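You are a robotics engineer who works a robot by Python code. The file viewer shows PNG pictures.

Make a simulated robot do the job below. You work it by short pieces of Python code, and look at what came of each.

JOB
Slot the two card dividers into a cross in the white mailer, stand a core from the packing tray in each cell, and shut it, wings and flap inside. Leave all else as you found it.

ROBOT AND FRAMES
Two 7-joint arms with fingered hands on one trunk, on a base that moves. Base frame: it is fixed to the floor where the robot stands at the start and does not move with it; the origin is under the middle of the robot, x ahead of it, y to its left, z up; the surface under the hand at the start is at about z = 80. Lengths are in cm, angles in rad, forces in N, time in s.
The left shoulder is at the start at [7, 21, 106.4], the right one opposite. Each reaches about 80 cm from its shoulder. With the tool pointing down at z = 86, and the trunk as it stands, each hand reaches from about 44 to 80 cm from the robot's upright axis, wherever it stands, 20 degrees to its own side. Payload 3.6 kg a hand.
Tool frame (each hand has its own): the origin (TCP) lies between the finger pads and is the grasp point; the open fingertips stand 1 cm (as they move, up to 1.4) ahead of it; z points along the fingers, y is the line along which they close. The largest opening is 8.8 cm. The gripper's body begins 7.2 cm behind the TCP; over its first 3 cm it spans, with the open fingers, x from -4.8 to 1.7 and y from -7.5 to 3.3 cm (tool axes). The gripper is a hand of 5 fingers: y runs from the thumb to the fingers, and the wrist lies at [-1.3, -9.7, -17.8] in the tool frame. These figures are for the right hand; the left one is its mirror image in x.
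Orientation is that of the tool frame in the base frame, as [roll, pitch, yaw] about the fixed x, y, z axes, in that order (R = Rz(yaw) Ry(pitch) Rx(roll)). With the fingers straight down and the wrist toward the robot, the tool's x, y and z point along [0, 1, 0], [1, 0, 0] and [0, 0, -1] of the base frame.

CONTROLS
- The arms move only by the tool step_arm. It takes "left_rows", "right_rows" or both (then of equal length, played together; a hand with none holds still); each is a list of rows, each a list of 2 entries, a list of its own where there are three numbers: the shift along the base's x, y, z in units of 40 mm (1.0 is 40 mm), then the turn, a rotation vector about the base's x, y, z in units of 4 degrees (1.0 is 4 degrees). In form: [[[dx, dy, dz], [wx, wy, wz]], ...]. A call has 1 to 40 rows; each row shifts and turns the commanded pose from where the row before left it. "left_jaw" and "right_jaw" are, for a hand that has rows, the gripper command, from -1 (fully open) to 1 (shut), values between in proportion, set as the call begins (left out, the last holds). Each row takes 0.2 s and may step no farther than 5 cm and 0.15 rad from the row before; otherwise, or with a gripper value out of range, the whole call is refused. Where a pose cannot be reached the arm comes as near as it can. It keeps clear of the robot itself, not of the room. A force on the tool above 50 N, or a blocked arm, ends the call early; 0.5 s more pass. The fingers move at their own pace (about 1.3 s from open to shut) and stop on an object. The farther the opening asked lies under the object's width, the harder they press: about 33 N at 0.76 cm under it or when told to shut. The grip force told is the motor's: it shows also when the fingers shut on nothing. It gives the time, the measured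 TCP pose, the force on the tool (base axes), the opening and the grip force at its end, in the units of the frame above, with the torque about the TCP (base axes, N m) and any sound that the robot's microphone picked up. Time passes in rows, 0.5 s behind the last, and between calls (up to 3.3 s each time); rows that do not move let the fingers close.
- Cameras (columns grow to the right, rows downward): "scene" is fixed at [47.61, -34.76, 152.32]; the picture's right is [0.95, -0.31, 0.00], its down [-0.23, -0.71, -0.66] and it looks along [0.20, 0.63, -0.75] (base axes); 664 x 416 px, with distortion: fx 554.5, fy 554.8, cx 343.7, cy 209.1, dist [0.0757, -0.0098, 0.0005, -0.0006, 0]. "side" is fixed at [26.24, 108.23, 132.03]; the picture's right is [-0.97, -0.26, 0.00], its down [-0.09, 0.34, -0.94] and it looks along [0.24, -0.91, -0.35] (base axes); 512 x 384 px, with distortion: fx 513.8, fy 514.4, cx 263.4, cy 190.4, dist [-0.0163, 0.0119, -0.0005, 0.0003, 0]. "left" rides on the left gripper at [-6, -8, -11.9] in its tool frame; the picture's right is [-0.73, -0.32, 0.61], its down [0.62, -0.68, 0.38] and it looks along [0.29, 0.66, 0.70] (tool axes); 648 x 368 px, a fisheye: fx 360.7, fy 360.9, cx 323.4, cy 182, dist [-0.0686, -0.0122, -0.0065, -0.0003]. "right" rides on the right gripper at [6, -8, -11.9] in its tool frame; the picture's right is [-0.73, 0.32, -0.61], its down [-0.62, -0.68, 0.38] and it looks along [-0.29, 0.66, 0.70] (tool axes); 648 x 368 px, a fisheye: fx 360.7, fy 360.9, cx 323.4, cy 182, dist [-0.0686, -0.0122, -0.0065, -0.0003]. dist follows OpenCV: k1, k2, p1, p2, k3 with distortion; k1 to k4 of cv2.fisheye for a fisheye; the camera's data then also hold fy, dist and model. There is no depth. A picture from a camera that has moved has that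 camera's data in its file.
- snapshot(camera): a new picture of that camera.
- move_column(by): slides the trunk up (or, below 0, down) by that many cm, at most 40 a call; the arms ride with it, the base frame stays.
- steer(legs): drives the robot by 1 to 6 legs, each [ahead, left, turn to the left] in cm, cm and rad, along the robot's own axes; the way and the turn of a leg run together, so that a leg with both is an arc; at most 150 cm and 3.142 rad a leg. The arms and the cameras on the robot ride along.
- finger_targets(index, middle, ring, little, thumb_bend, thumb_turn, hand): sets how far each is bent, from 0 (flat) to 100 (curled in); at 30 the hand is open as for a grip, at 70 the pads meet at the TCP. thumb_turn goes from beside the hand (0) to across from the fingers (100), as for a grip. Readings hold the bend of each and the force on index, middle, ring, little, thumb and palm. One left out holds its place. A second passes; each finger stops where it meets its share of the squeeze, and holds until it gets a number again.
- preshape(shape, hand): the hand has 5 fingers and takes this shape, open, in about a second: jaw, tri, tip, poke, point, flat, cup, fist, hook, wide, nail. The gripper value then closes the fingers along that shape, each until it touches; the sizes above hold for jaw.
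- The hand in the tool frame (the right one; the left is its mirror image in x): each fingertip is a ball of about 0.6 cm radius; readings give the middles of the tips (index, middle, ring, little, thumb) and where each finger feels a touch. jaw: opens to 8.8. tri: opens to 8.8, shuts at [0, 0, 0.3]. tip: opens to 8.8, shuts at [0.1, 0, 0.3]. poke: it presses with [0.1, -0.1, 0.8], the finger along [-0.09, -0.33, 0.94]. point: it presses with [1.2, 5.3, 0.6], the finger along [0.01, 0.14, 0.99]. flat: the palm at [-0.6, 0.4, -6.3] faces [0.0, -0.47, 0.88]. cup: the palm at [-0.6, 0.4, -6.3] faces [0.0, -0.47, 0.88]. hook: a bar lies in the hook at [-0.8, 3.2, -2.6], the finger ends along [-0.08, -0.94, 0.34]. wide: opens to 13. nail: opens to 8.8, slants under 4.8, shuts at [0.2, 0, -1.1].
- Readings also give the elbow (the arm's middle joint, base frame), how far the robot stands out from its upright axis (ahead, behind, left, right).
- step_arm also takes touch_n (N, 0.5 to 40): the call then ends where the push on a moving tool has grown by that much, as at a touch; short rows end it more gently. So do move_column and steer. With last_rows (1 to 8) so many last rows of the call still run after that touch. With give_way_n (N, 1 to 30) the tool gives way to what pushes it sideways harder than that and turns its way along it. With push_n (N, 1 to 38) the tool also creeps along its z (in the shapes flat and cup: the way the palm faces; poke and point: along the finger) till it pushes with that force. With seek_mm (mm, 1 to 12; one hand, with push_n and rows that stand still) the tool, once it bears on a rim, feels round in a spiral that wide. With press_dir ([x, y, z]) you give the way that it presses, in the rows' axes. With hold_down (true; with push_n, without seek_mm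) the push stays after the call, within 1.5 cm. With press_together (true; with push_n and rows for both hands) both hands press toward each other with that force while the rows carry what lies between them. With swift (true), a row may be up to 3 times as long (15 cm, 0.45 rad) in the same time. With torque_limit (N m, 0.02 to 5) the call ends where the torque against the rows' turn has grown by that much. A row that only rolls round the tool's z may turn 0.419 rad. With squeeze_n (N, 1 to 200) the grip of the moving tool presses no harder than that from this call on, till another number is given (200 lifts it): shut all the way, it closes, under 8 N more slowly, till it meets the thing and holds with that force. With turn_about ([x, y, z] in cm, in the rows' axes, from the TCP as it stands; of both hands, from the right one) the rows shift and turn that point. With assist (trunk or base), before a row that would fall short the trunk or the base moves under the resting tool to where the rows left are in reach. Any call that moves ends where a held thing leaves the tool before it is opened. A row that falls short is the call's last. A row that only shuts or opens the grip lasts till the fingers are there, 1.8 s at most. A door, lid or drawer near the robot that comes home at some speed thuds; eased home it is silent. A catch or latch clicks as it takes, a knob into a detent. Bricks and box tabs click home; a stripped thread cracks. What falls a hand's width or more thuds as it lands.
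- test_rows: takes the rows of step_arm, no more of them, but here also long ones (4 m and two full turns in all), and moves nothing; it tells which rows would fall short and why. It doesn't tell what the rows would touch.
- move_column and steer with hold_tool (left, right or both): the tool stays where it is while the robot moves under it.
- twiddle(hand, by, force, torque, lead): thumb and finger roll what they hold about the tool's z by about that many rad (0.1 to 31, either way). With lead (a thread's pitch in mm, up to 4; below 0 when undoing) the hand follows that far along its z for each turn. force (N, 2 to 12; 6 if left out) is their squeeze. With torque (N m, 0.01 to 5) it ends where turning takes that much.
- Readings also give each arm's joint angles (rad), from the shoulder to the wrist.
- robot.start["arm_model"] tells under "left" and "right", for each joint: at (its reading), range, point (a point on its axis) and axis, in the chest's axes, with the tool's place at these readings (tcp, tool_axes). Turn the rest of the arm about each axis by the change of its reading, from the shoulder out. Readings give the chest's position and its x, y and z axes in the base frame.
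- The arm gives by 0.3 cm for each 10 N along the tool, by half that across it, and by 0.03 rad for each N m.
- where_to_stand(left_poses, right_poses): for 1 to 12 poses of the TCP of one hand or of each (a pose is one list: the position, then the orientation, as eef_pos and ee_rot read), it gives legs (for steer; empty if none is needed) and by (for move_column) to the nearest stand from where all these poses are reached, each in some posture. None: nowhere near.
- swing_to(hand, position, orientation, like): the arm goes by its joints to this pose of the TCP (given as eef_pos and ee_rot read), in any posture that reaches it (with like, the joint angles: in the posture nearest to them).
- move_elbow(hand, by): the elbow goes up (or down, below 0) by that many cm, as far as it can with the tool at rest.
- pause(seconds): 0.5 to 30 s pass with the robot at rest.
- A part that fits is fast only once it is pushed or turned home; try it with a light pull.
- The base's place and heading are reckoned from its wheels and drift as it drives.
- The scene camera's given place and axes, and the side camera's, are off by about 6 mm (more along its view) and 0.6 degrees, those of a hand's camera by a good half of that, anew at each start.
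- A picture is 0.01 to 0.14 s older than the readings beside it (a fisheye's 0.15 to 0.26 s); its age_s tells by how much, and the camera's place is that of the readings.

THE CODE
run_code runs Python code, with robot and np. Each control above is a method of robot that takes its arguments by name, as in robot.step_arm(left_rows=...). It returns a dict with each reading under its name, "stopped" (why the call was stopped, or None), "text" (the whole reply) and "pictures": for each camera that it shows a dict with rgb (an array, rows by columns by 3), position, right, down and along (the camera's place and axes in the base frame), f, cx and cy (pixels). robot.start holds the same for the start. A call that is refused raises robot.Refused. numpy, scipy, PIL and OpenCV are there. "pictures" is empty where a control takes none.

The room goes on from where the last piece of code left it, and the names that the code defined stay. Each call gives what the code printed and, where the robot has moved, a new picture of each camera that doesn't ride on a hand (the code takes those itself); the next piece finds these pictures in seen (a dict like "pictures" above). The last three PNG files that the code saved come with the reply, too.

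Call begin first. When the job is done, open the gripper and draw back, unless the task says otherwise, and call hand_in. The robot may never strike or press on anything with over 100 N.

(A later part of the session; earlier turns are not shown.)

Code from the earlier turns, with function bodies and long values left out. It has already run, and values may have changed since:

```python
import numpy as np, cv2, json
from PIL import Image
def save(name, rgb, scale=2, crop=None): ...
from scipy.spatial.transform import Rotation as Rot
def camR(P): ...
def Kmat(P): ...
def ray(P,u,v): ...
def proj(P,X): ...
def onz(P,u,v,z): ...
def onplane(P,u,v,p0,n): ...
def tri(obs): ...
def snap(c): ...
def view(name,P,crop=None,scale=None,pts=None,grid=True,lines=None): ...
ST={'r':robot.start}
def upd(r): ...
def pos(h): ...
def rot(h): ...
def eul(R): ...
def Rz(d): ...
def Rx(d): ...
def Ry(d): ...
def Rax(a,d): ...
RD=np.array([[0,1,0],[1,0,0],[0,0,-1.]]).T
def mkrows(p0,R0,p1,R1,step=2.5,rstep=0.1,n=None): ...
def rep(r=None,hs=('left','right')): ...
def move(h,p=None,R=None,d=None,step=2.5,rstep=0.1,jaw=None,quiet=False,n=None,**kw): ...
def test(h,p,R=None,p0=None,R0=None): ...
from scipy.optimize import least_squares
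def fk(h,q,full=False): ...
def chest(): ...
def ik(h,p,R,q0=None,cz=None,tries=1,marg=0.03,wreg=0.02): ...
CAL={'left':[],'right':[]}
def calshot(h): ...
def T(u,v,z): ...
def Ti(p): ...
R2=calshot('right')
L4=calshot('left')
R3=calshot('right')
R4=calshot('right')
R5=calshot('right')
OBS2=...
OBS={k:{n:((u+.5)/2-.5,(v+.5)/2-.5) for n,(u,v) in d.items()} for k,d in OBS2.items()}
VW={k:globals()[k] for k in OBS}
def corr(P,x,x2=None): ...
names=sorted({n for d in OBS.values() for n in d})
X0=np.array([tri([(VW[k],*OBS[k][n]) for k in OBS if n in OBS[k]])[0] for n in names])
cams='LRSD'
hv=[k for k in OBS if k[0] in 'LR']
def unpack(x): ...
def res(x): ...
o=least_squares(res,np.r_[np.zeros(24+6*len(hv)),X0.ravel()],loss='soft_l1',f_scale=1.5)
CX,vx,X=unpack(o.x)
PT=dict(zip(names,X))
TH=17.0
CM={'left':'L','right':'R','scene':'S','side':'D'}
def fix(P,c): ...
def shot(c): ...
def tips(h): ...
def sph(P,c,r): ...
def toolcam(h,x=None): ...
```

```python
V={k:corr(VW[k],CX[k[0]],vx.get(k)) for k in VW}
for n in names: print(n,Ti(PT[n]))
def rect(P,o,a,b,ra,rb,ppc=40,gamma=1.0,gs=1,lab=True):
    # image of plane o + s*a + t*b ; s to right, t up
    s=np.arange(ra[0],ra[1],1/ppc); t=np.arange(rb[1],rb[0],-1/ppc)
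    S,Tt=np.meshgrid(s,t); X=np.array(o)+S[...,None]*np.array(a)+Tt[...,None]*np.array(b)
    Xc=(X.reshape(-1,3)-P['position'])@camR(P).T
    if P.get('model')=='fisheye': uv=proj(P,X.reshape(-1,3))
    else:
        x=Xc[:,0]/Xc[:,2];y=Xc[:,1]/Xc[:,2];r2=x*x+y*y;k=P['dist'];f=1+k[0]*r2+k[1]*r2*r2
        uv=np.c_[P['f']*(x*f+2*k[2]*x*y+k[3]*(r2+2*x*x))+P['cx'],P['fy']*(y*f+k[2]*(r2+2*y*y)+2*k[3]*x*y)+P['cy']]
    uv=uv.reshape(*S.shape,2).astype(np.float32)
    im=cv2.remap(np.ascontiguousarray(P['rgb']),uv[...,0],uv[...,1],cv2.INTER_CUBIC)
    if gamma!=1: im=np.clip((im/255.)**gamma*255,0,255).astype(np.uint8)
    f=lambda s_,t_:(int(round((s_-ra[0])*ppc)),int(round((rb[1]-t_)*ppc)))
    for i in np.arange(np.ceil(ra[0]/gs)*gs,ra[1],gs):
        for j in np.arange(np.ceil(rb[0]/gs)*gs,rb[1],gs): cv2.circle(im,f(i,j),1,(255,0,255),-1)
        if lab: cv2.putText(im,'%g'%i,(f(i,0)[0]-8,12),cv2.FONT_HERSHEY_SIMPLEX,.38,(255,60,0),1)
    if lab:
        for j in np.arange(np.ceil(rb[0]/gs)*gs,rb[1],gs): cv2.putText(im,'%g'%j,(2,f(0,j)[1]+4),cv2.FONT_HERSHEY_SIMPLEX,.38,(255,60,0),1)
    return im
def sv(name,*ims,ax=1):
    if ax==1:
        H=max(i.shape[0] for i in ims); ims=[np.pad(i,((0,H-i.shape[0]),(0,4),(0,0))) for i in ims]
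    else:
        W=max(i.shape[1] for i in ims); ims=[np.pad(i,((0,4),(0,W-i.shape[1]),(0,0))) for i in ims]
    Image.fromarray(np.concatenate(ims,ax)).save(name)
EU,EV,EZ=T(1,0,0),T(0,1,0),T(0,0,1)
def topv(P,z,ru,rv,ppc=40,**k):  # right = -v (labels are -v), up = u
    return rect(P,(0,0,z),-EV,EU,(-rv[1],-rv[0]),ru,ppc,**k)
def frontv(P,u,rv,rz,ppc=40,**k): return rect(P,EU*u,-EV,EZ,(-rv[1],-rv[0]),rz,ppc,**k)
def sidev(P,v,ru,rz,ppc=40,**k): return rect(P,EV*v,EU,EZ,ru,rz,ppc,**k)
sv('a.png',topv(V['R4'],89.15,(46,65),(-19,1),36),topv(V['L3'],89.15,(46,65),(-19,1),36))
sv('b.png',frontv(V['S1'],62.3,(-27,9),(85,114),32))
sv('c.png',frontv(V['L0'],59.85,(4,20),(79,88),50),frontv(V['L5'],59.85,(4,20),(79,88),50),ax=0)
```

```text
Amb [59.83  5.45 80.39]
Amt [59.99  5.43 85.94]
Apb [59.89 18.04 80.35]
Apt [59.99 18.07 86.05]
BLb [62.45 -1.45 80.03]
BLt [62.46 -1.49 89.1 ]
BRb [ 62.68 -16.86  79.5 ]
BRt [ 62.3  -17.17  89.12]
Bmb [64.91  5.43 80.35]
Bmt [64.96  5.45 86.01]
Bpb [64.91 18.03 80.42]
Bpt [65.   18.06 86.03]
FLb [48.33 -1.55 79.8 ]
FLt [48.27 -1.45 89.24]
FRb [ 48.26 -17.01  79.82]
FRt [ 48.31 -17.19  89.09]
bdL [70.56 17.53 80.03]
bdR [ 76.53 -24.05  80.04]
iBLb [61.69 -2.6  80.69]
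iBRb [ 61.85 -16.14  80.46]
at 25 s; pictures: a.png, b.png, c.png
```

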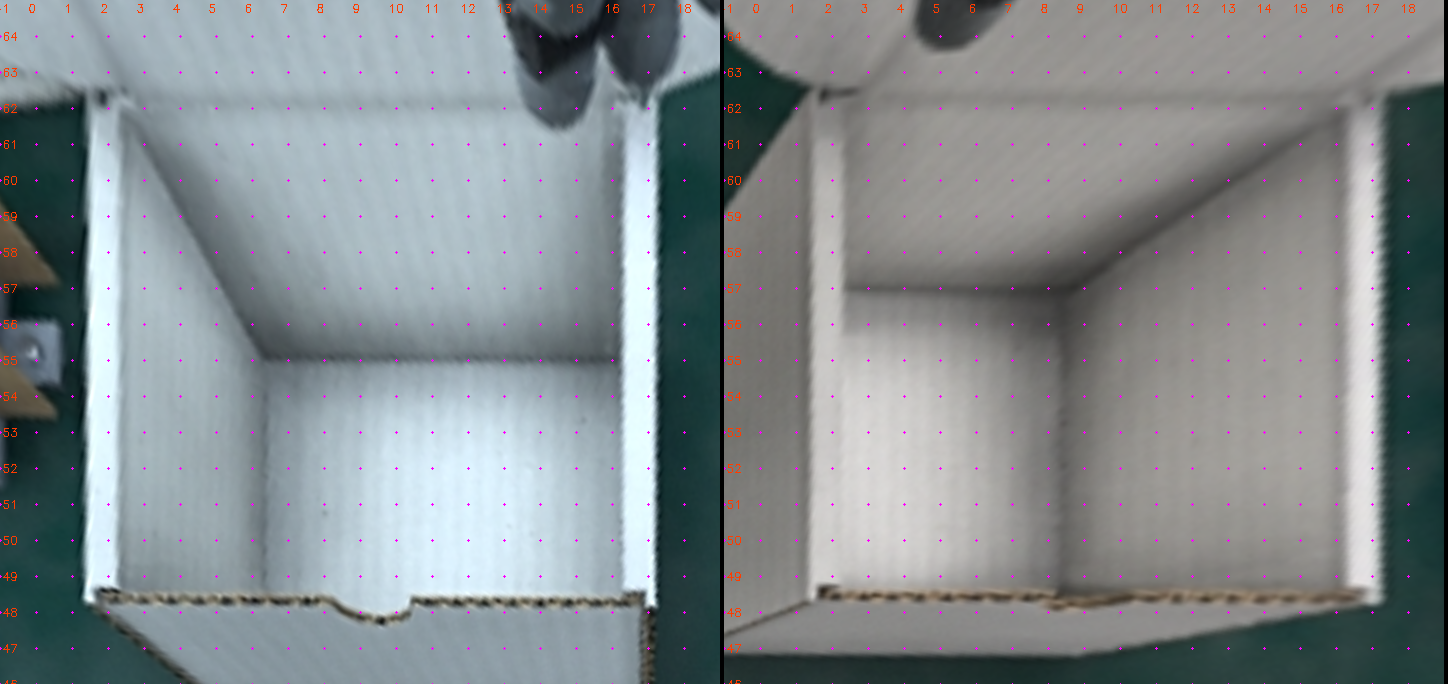

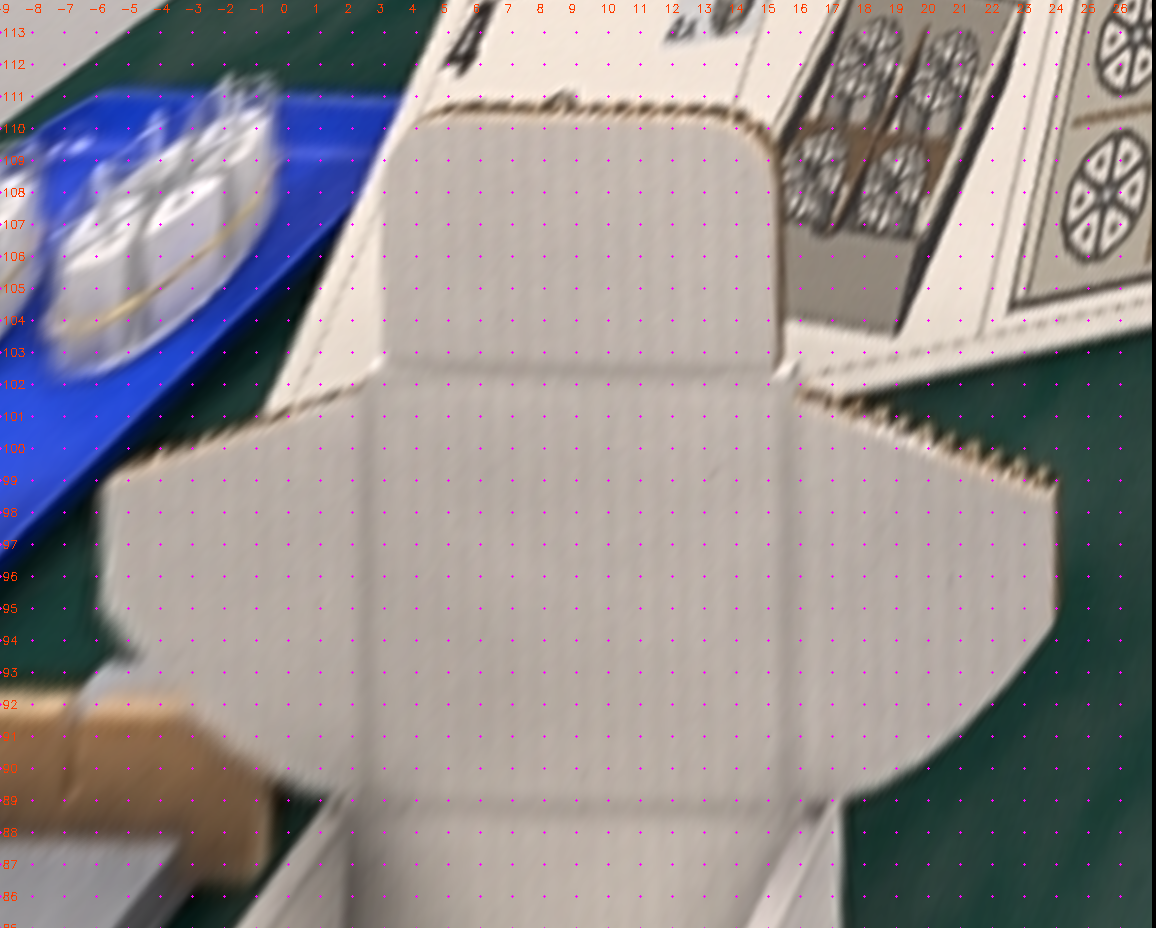

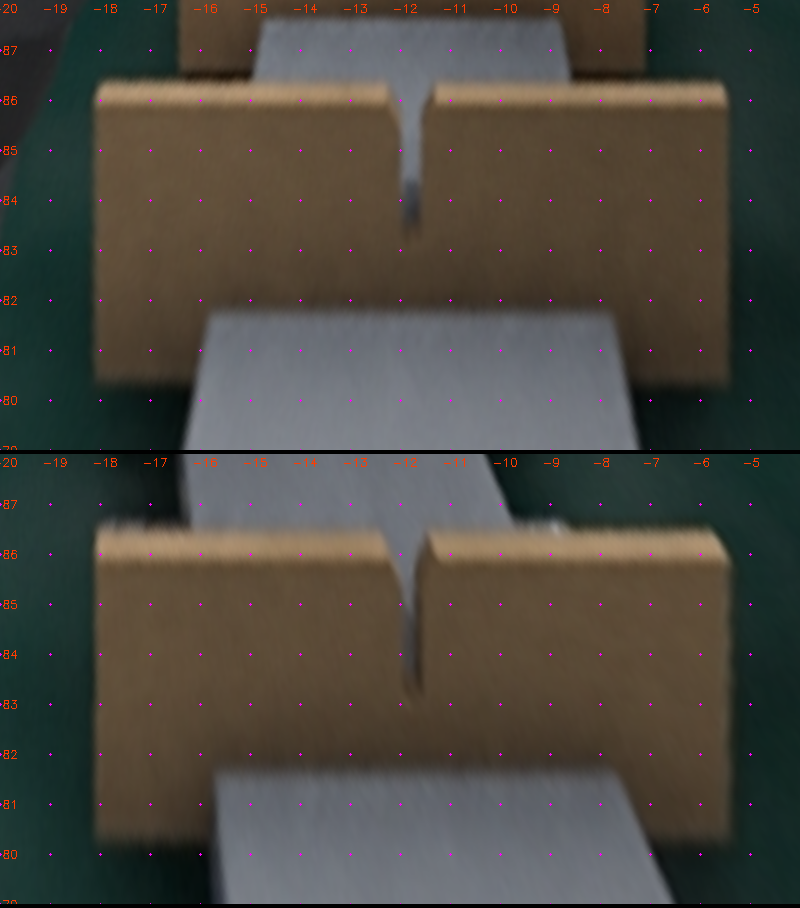

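```python
RT=Rz(TH)@RD
move('left',T(57,22,100),RT,quiet=True)
def still(h,n=1,jaw=None,**kw):
    a={h+'_rows':[[[0,0,0],[0,0,0]]]*n}
    if jaw is not None: a[h+'_jaw']=jaw
    return upd(robot.step_arm(**a,**kw))
ims=[];ims2=[]
for sh in ('tri','tip'):
    upd(robot.preshape(shape=sh,hand='left'))
    for j in (-1,-0.4,0.4,1):
        r=still('left',1,j); print(sh,j,r['left_opening'],r['left_bend'],r['left_fingertips'])
        if j in(-0.4,0.4):
            P=shot('side'); u,v=proj(P,pos('left'))[0].astype(int); ims.append(cv2.resize(P['rgb'][v-90:v+20,u-50:u+70],None,fx=3,fy=3,interpolation=cv2.INTER_CUBIC))
            ims2.append(shot('left')['rgb'])
    still('left',1,-1)
sv('a.png',*ims); sv('b.png',np.concatenate(ims2[:2],1),np.concatenate(ims2[2:],1),ax=0)
```

```text
tri -1 8.65 [31.0, 30.0, 95.0, 96.0, 30.0, 97.0] [[-0.73, 4.79, 0.28], [0.63, 4.99, 0.34], [2.08, -0.59, -4.62], [3.02, -0.73, -5.02], [0.0, -4.98, 0.14]]
tri -0.4 5.88 [43.0, 43.0, 95.0, 96.0, 44.0, 99.0] [[-0.74, 3.63, 0.31], [0.67, 3.6, 0.35], [2.08, -0.59, -4.62], [3.01, -0.72, -5.19], [0.0, -3.61, 0.21]]
tri 0.4 2.5 [59.0, 59.0, 95.0, 96.0, 59.0, 100.0] [[-0.7, 1.77, 0.28], [0.7, 1.88, 0.33], [2.08, -0.59, -4.62], [3.01, -0.72, -5.19], [0.02, -1.9, 0.24]]
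tri 1 0.0 [71.0, 72.0, 97.0, 97.0, 70.0, 100.0] [[-0.72, 0.09, 0.34], [0.7, 0.01, 0.27], [2.05, -0.59, -4.77], [3.02, -0.62, -5.3], [-0.04, -0.13, 0.08]]
tip -1 8.8 [30.0, 93.0, 95.0, 97.0, 30.0, 97.0] [[-0.05, 4.92, 0.26], [0.75, -0.31, -3.9], [2.12, -0.6, -4.65], [3.14, -0.62, -5.13], [0.11, -5.14, 0.06]]
tip -0.4 6.07 [42.0, 93.0, 95.0, 96.0, 42.0, 99.0] [[0.01, 3.66, 0.27], [0.85, -0.29, -3.98], [2.06, -0.6, -4.69], [3.14, -0.62, -5.13], [0.01, -3.81, 0.27]]
tip 0.4 1.99 [62.0, 93.0, 95.0, 96.0, 61.0, 100.0] [[-0.13, 1.38, 0.33], [0.85, -0.29, -3.98], [2.06, -0.6, -4.69], [3.14, -0.62, -5.13], [-0.01, -1.57, 0.27]]
tip 1 0.07 [83.0, 96.0, 97.0, 98.0, 83.0, 100.0] [[-0.74, -2.47, -1.37], [0.87, -0.03, -4.42], [2.08, -0.59, -4.93], [3.0, -0.74, -5.38], [0.26, 1.41, -0.76]]
at 45 s; pictures: scene, side, a.png, b.png
```

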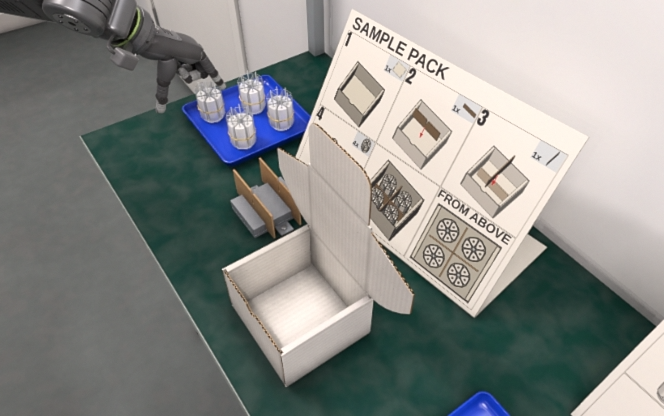

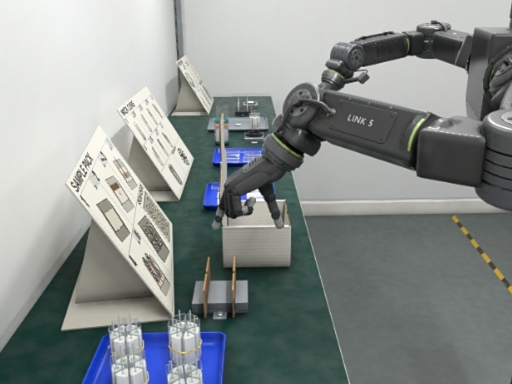

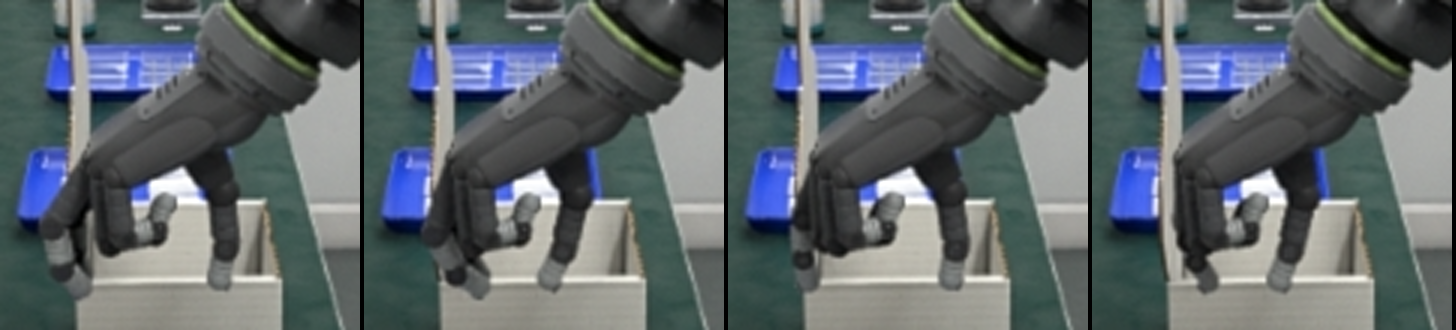

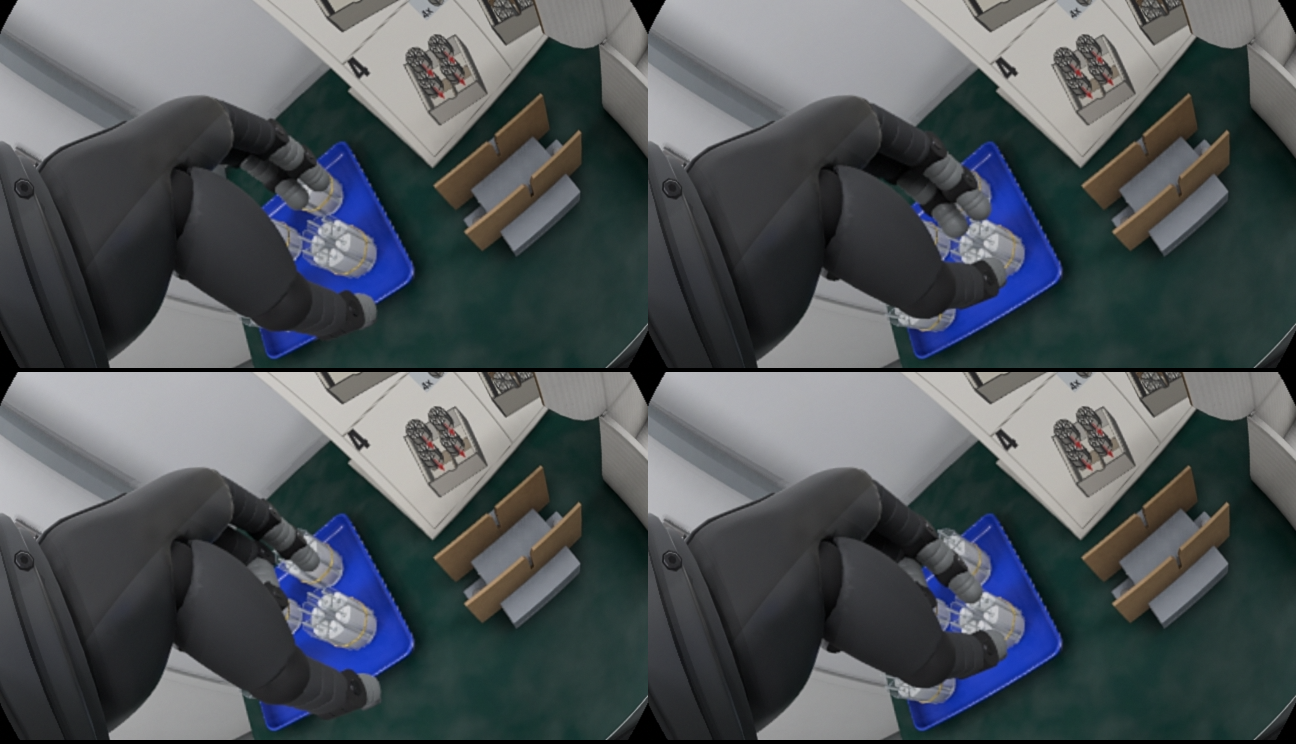

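```python
upd(robot.preshape(shape='tri',hand='left'))
still('left',1,0.5)
move('left',T(59.97,14,94),RT,quiet=True)
move('left',T(59.97,10.2,88),RT,step=1.5)
print(Ti(pos('left')),Ti(tips('left')))
P=shot('left')
def divlines(c,a,up,L=12.65,H=5.6):
    # c: middle of the slotted edge, a: along, up: toward slotted edge
    c=np.array(c,float);a=np.array(a,float);up=np.array(up,float)
    q=[(-L/2,0),(-.5,0),(-.225,-.6),(-.225,-2.85),(.225,-2.85),(.225,-.6),(.5,0),(L/2,0),(L/2,-H),(-L/2,-H),(-L/2,0)]
    p=[c+a*s+up*t for s,t in q]; return list(zip(p[:-1],p[1:]))
view('a.png',P,(200,60,560,368),lines=divlines(T(59.82,11.77,85.9),EV,EZ)+divlines(T(64.82,11.77,85.9),EV,EZ),grid=False)
```

```text
move left: err 0.12 cm 0.3 deg
t 51.5 stopped: None
  left p [54.42, 27.36, 87.92] rot [3.14, -0.004, 1.866] F [0.2, -0.8, -0.7] open 2.05 gf 0.0 ff [0.0, 0.1, 0.0, 0.0, 0.0, 0.0]
     q [0.792, 0.951, -1.035, 1.862, 0.534, -1.283, 1.176] elbow [22.08, 44.55, 107.44]
[60.04 10.25 87.92] [[61.72  9.54 87.63]
 [61.74 11.03 87.62]
 [59.44 12.39 92.53]
 [59.31 13.3  93.12]
 [58.21 10.24 87.6 ]]
at 51 s; pictures: scene, side, a.png
```

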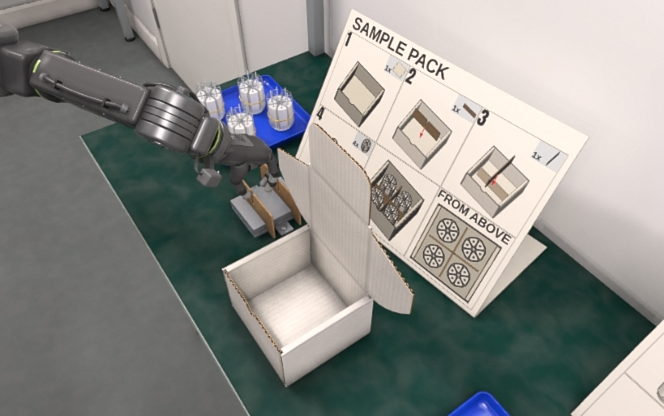

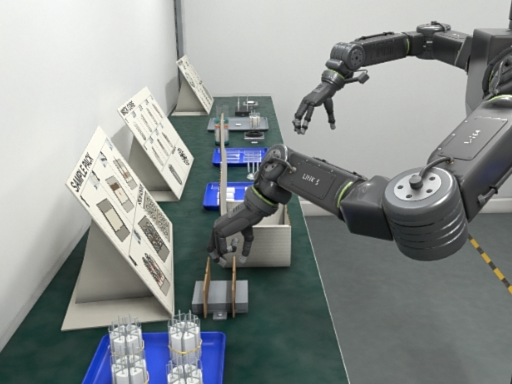

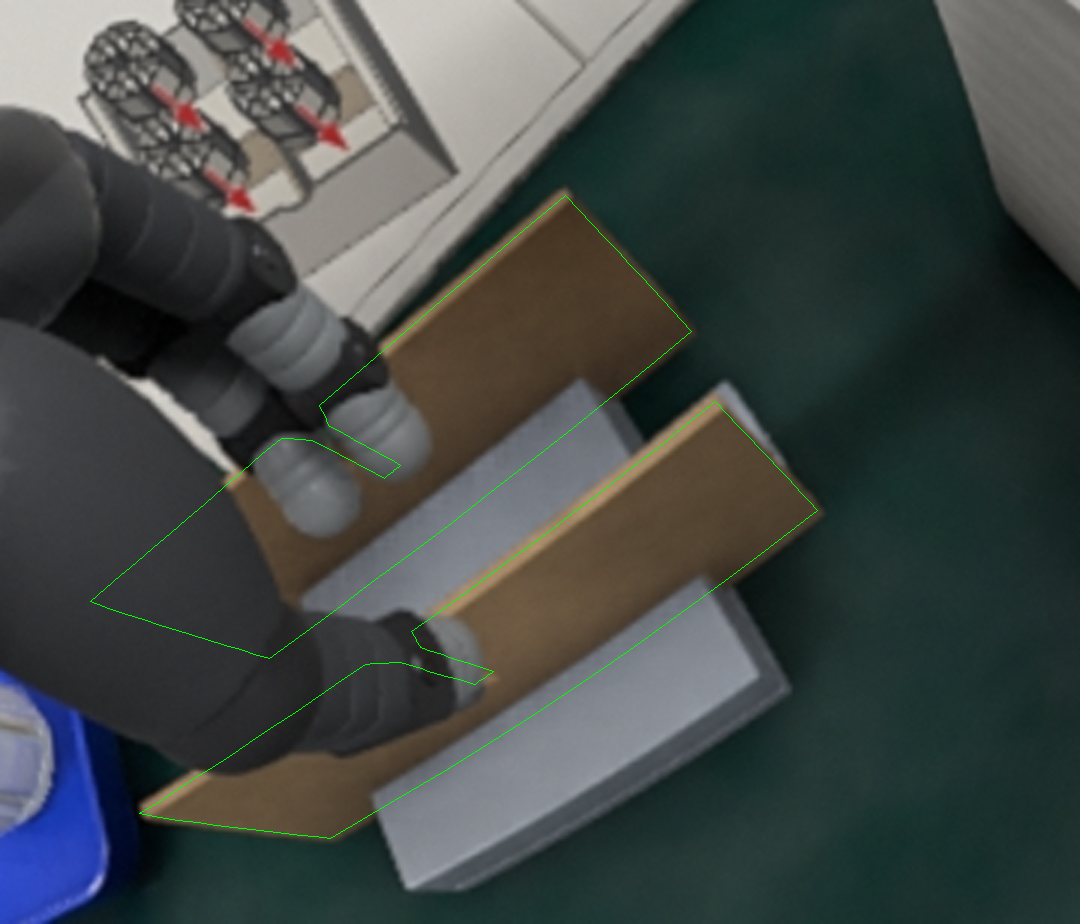

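```python
move('left',T(59.95,10.2,85.0),RT,step=1.0,touch_n=4)
r=still('left',1,0.8,squeeze_n=10); print(r['left_opening'])
r=still('left',3,1,squeeze_n=10); print(r['text'])
P=shot('left')
view('a.png',P,(200,60,560,368),lines=divlines(T(59.82,11.77,85.9),EV,EZ),grid=False)
```

```text
move left: err 0.09 cm 0.4 deg
t 53.2 stopped: None
  left p [54.32, 27.25, 85.08] rot [-3.136, 0.003, 1.866] F [0.5, 0.8, -0.3] open 2.05 gf 0.1 ff [0.0, 0.1, 0.1, 0.0, 0.0, 0.1]
     q [0.745, 0.925, -1.051, 1.812, 0.489, -1.223, 1.194] elbow [21.82, 43.97, 106.38]
0.92
clock: 56.3
left_eef_pos: [54.34, 27.26, 85.09]
left_ee_rot: [-3.138, 0.004, 1.866]
left_force: [0.5, -0.1, -0.7]
left_mean force: [-0.21, 0.22, 0.27]
left_wrist_torque: [-0.04, 0.01, 0.0]
left_opening: 0.0
left_grip_force: 10.3
left_shape: tri
left_bend: [70.0, 70.0, 99.0, 100.0, 69.0, 100.0]
left_finger forces: [4.8, 4.3, 0.0, 0.0, 8.9, 0.0]
left_fingertips: [[-0.71, 0.3, 0.5], [0.78, 0.43, 0.2], [2.13, -0.6, -5.16], [3.03, -0.52, -5.63], [0.02, -0.62, 0.27]]
left_touch: [[-0.68, 0.07, 0.41], [0.73, 0.04, 0.34], -, -, [-0.06, -0.27, 0.21]]
left_joint angles: [0.745, 0.925, -1.051, 1.812, 0.489, -1.223, 1.194]
left_elbow: [21.82, 43.97, 106.38]
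right_eef_pos: [46.97, -22.04, 102.04]
right_ee_rot: [3.141, 0.001, 2.353]
right_force: [0.5, -0.5, 0.5]
right_mean force: [0.04, 0.14, -0.18]
right_wrist_torque: [-0.02, 0.0, 0.0]
right_opening: 8.8
right_grip_force: 0.0
right_shape: jaw
right_bend: [30.0, 30.0, 30.0, 30.0, 30.0, 97.0]
right_finger forces: [0.0, 0.0, 0.0, 0.0, 0.0, 0.0]
right_fingertips: [[0.52, 4.9, 0.25], [-0.87, 5.01, 0.25], [-2.33, 5.01, -0.01], [-3.62, 4.83, -1.57], [0.0, -4.96, 0.09]]
right_joint angles: [1.852, 1.248, -1.904, 2.098, 1.569, -0.824, 0.072]
right_elbow: [19.07, -49.23, 122.88]
left joints allow a turn about the tool's z of: [2.094, -0.349]
trunk travel left (down, up): [-74.0, 20.0]
robot x, y, heading: [-0.02, 0.01, -0.003]
stands out: [58.0, 26.7, 51.6, 56.3]
chest position: [0.25, -0.07, 120.3]
chest axes: [[1.0, 0.0, -0.0025], [0.0, 1.0, 0.0002], [0.0025, -0.0002, 1.0]]
at 56 s; pictures: scene, side, a.png
```

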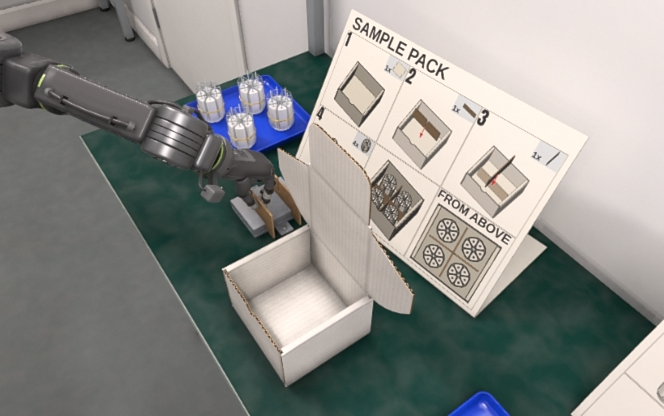

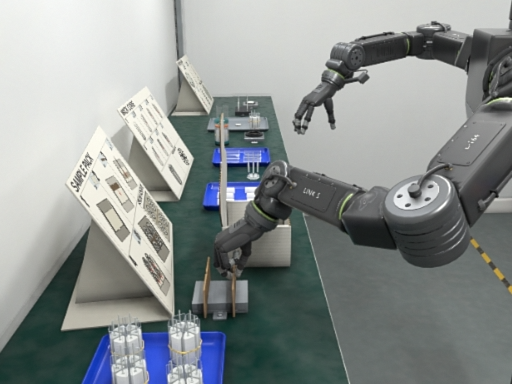

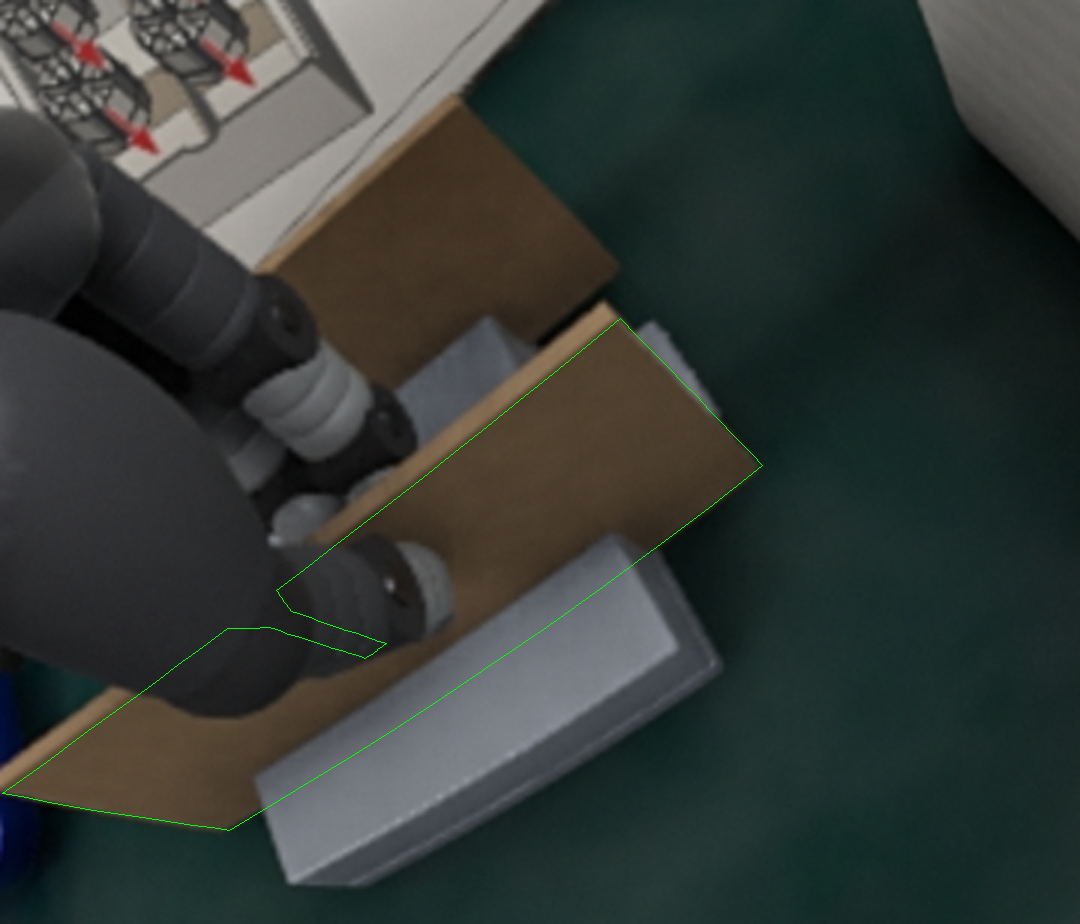

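```python
GA_p,GA_R=pos('left'),rot('left')
move('left',d=(0,0,3.5),step=0.8,quiet=True)
rep(hs=('left',)); print(ST['r']['left_fingertips'],ST['r'].get('left_touch'))
move('left',T(56,10.2,93),RT,step=1.5)
def held(h,lines,p0,R0):
    M=rot(h)@R0.T; return [(pos(h)+M@(a-p0),pos(h)+M@(b-p0)) for a,b in lines]
P=shot('left'); D=shot('side')
ln=held('left',divlines(T(59.82,11.77,85.9),EV,EZ),GA_p,GA_R)
view('a.png',P,(180,60,560,368),lines=ln,grid=False)
u,v=proj(D,pos('left'))[0]
view('b.png',D,(u-50,v-40,u+50,v+60),lines=ln,grid=False)
print(ST['r']['left_fingertips'],ST['r'].get('left_touch'))
```

```text
t 57.8 stopped: None
  left p [54.3, 27.1, 88.45] rot [-3.138, 0.004, 1.866] F [0.1, 0.4, 0.4] open 0.0 gf 10.4 ff [4.7, 4.0, 0.0, 0.0, 8.9, 0.0]
     q [0.785, 0.951, -1.016, 1.873, 0.546, -1.295, 1.171] elbow [22.24, 44.75, 107.5]
[[-0.71, 0.3, 0.5], [0.85, 0.45, 0.27], [2.13, -0.49, -5.48], [3.03, -0.59, -5.92], [0.02, -0.62, 0.27]] [[-0.68, 0.09, 0.36], [0.8, 0.03, 0.33], None, None, [0.0, -0.26, 0.25]]
move left: err 0.22 cm 0.5 deg
t 59.1 stopped: None
  left p [50.43, 26.29, 92.97] rot [3.136, 0.003, 1.873] F [0.1, -0.6, -0.1] open 0.0 gf 9.9 ff [4.7, 4.0, 0.0, 0.1, 8.9, 0.0]
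     q [0.953, 1.077, -1.168, 2.089, 0.627, -1.384, 1.314] elbow [21.57, 46.93, 111.69]
[[-0.71, 0.3, 0.5], [0.85, 0.45, 0.27], [2.13, -0.49, -5.48], [3.03, -0.59, -5.92], [0.02, -0.62, 0.27]] [[-0.68, 0.17, 0.22], [0.83, 0.11, 0.34], None, None, [0.0, -0.22, 0.15]]
at 59 s; pictures: scene, side, a.png, b.png
```

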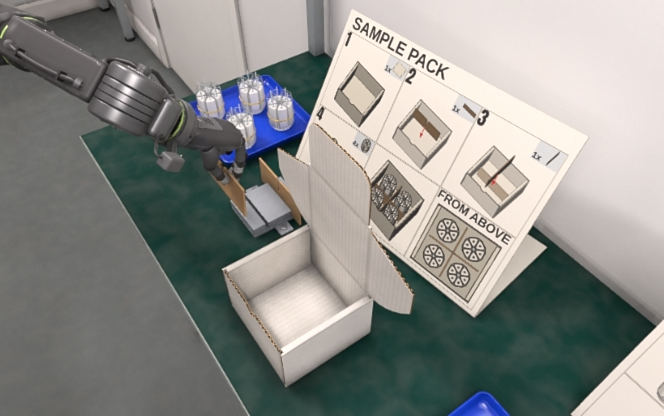

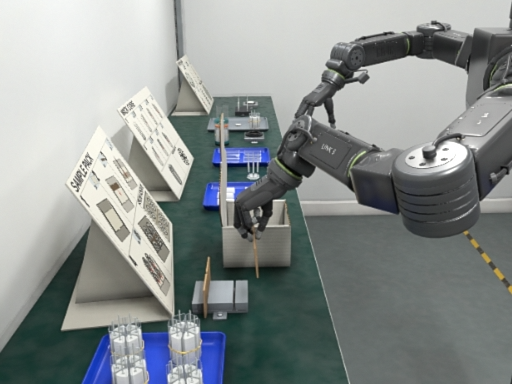

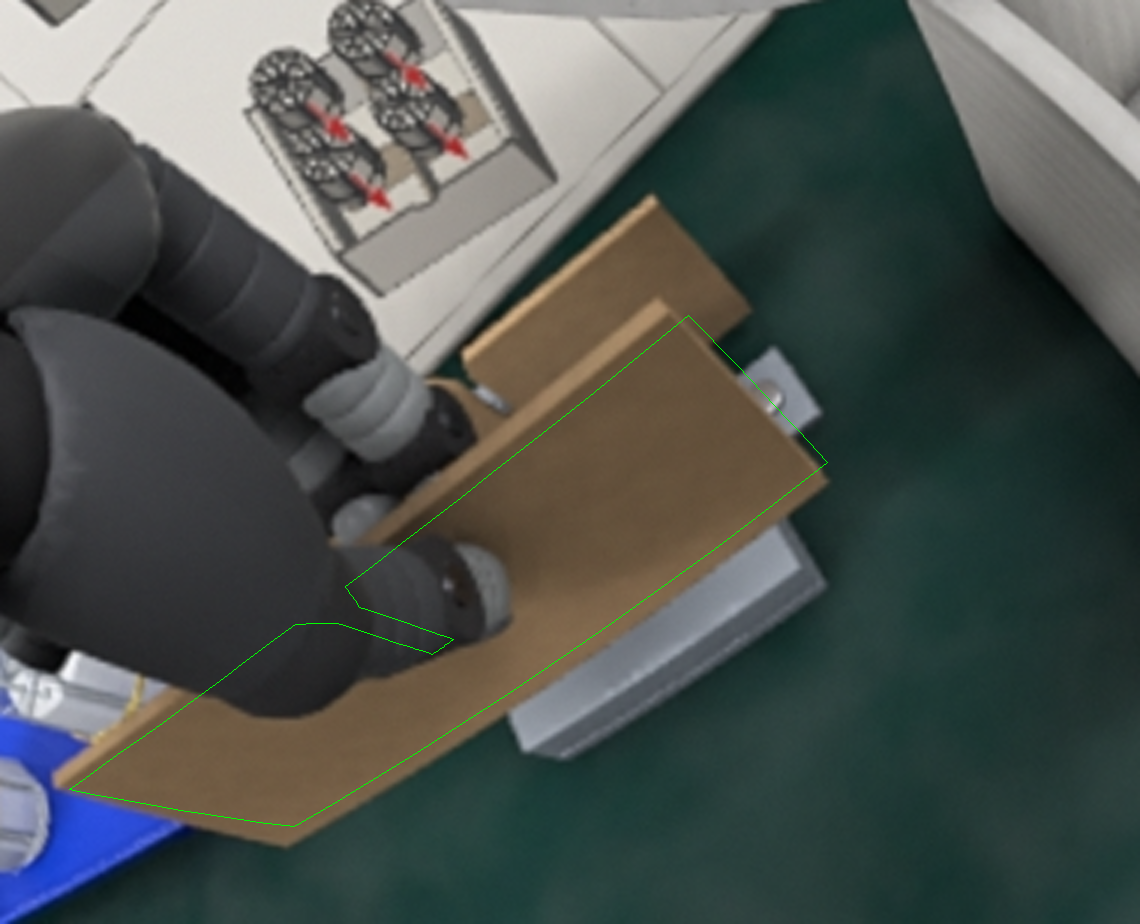

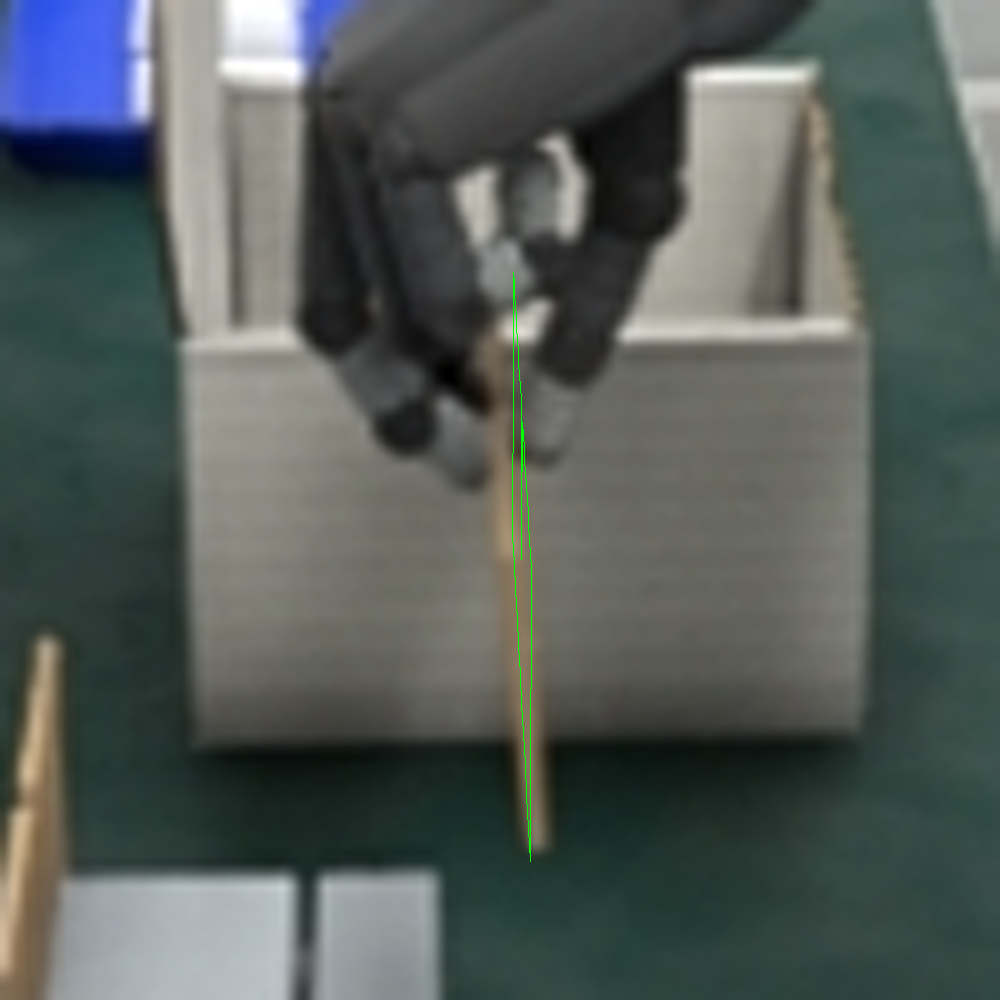

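```python
DL,DH,DT=12.65,5.6,0.3
def px(U,Vv,crop,s): return ((U+.5)/s-.5+crop[0],(Vv+.5)/s-.5+crop[1])
def fitpose(obs,p0,R0,prior=(3.,0.5)):
    # obs: list of (P, local point, (u,v))
    def f(x):
        R=Rot.from_rotvec(x[3:]).as_matrix()@R0; p=p0+x[:3]
        return np.r_[np.concatenate([proj(P,p+R@np.array(l))[0]-np.array(uv) for P,l,uv in obs]),x[:3]/prior[0],x[3:]/prior[1]]
    o=least_squares(f,np.zeros(6)); print('res',o.fun[:-6].round(1))
    return p0+o.x[:3],Rot.from_rotvec(o.x[3:]).as_matrix()@R0
def boxedges(p,R,L=DL,H=DH,t=DT):
    out=[]
    for s in(-1,1): out+=divlines(p+R[:,1]*s*t/2,R[:,0],R[:,2],L,H)
    return out
def edgefit(Ps,p0,R0,iters=4,sr=4,prior=(1.,0.2),verbose=True,mask=None):
    # divider frame: x along, y normal, z toward slotted edge, origin middle of slotted edge. Fits silhouette by colour.
    p,R=p0.copy(),R0.copy()
    feats=[]
    for P in Ps:
        im=P['rgb'].astype(np.float32); b=(im[...,0]-im[...,2])
        feats.append(cv2.GaussianBlur(b,(0,0),0.6))
    from scipy.ndimage import map_coordinates
    for it in range(iters):
        M=[]
        for P,b in zip(Ps,feats):
            cl=R.T@(P['position']-p)
            E=[((-DL/2,0),(-.7,0),(0,1)),((.7,0),(DL/2,0),(0,1)),((-DL/2,-DH),(DL/2,-DH),(0,-1)),((-DL/2,0),(-DL/2,-DH),(-1,0)),((DL/2,0),(DL/2,-DH),(1,0))]
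            for a,c,n in E:
                vis=(np.array([cl[0],cl[2]])-a)@np.array(n)>0
                y=np.sign(cl[1])*DT/2*(-1 if vis else 1)
                N=int(np.hypot(a[0]-c[0],a[1]-c[1])/0.3)
                for t in np.linspace(.06,.94,N):
                    l=np.array([a[0]+t*(c[0]-a[0]),y,a[1]+t*(c[1]-a[1])]); dl=np.array([c[0]-a[0],0,c[1]-a[1]])*0.01
                    q=proj(P,[p+R@l,p+R@(l+dl),p+R@(l+0.1*np.array([n[0],0,n[1]]))]); tg=q[1]-q[0]; tg/=np.linalg.norm(tg); nn=np.array([-tg[1],tg[0]])
                    if nn@(q[2]-q[0])<0: nn=-nn
                    if not(3<q[0][0]<b.shape[1]-4 and 3<q[0][1]<b.shape[0]-4): continue
                    s=np.arange(-sr-2,sr+2.01,.25); pr=map_coordinates(b,[q[0][1]+s*nn[1],q[0][0]+s*nn[0]],order=1)
                    g=pr[:-8]-pr[8:]; k=np.argmax(g)
                    if g[k]<12 or pr[k]<15 or pr[min(k+12,len(pr)-1)]>12 or k in(0,len(g)-1): continue
                    w=np.clip(g[max(k-4,0):k+5]-.5*g[k],0,None); s0=(s[4:-4][max(k-4,0):k+5]@w)/w.sum()
                    M.append((P,l,q[0]+s0*nn,nn))
        def f(x):
            R2=Rot.from_rotvec(x[3:]).as_matrix()@R0; p2=p0+x[:3]; r=[]
            for P in Ps:
                m=[k for k in M if k[0] is P]
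                if m: r.append(((proj(P,p2+np.array([k[1] for k in m])@R2.T)-np.array([k[2] for k in m]))*np.array([k[3] for k in m])).sum(1))
            return np.r_[np.concatenate(r),x[:3]/prior[0],x[3:]/prior[1]]
        o=least_squares(f,np.r_[p-p0,Rot.from_matrix(R@R0.T).as_rotvec()],loss='soft_l1',f_scale=.5)
        p=p0+o.x[:3]; R=Rot.from_rotvec(o.x[3:]).as_matrix()@R0
        sr=max(2,sr*0.7)
    if verbose: print('n',[sum(k[0] is P for k in M) for P in Ps],'rms',np.sqrt(np.mean(o.fun[:-6]**2)).round(2))
    return p,R
TC={h:toolcam(h) for h in('left','right')}
def tshot(h,P=None):
    P=P or shot(h); Q=dict(TC[h]); Q['rgb']=P['rgb']; return Q
Q=tshot('left',P); cr=(180,60)
Rd0=np.array([[1,0,0],[0,-1,0],[0,0,-1.]]).T
p,R=fitpose([(Q,(-DL/2,DT/2,0),px(672,313,cr,3)),(Q,(-DL/2,DT/2,-DH),px(829,482,cr,3)),(Q,(DL/2,DT/2,-DH),px(287,848,cr,3)),(Q,(DL/2,DT/2,0),px(54,783,cr,3))],np.array([1.6,0,-.9]),Rd0)
print(p,np.degrees(Rot.from_matrix(R@Rd0.T).as_rotvec()))
p,R=edgefit([Q],p,R)
print(p,np.degrees(Rot.from_matrix(R@Rd0.T).as_rotvec()))
view('a.png',Q,(180,60,560,368),lines=boxedges(p,R),grid=False)
u,v=proj(D,pos('left'))[0]
view('b.png',D,(u-50,v-40,u+50,v+60),lines=boxedges(pos('left')+rot('left')@p,rot('left')@R),grid=False)
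HA=(p,R)
```

```text
res [-0.1 -0.5 -0.   0.7 -0.2 -0.7  0.3  0.6]
[ 1.8   0.07 -1.02] [ 5.12  0.69 -0.17]
n [80] rms 0.28
[ 1.8   0.05 -1.07] [ 4.98  0.48 -0.42]
at 59 s; pictures: a.png, b.png
```

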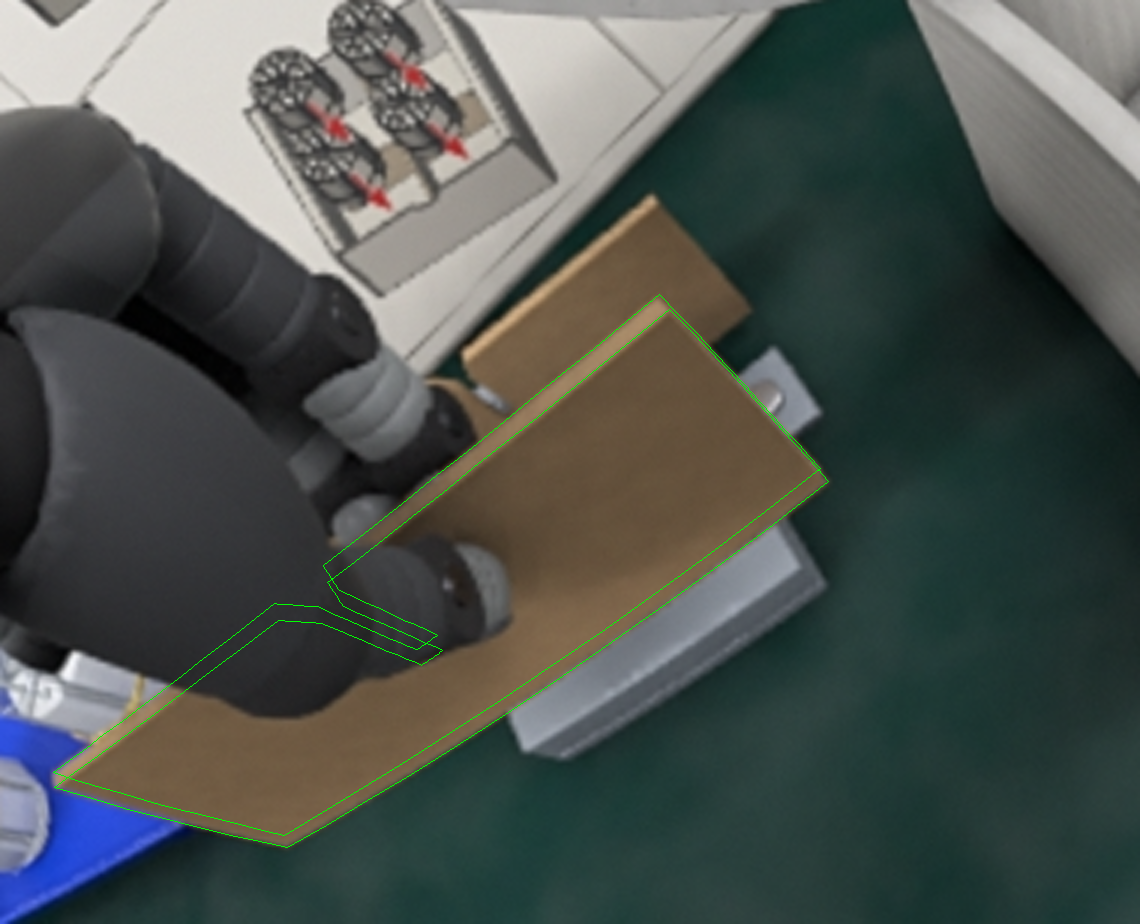

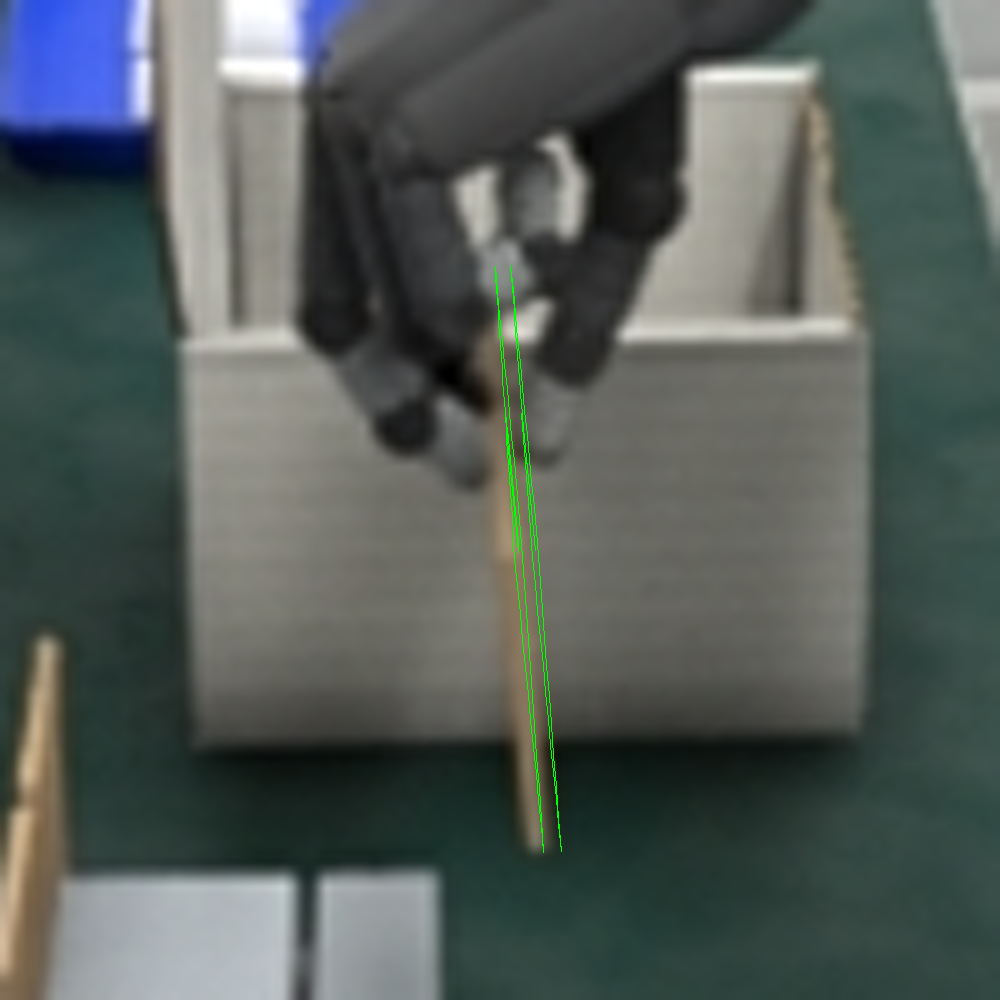

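```python
def toolfor(pw,Rw,Hd):
    p,R=Hd; Rt=Rw@R.T; return pw-Rt@p,Rt
RA=np.array([EV,-EU,EZ]).T
pt,Rt=toolfor(T(55.5,-9.33,96.5),RA,HA); print(Ti(pt))
for z in (96.5,86):
    p_,_=toolfor(T(55.5,-9.33,z),RA,HA); print(ik('left',p_,Rt)[:3])
move('left',T(55.3,10.2,96),Rt,step=1.5,quiet=True)
print(test('left',pt,Rt))
```

```text
[ 55.53 -11.14  95.44]
(np.float64(0.002374441198057241), array([ 1.86,  0.28, -2.19,  1.75,  0.97, -1.18,  2.  ]), array([ 36.35,  27.24, 127.32]))
(np.float64(0.0029132422512595127), array([ 1.49,  0.3 , -2.08,  1.6 ,  0.68, -1.22,  1.99]), array([ 36.86,  27.51, 116.68]))
every row is in reach
left fingertips at the last pose, as now bent (base frame): [[57.0, 5.0, 95.1], [56.5, 6.4, 95.2], [54.8, 7.3, 100.9], [54.5, 8.3, 101.3], [55.8, 5.4, 95.2]]
at 60 s; pictures: scene, side
```

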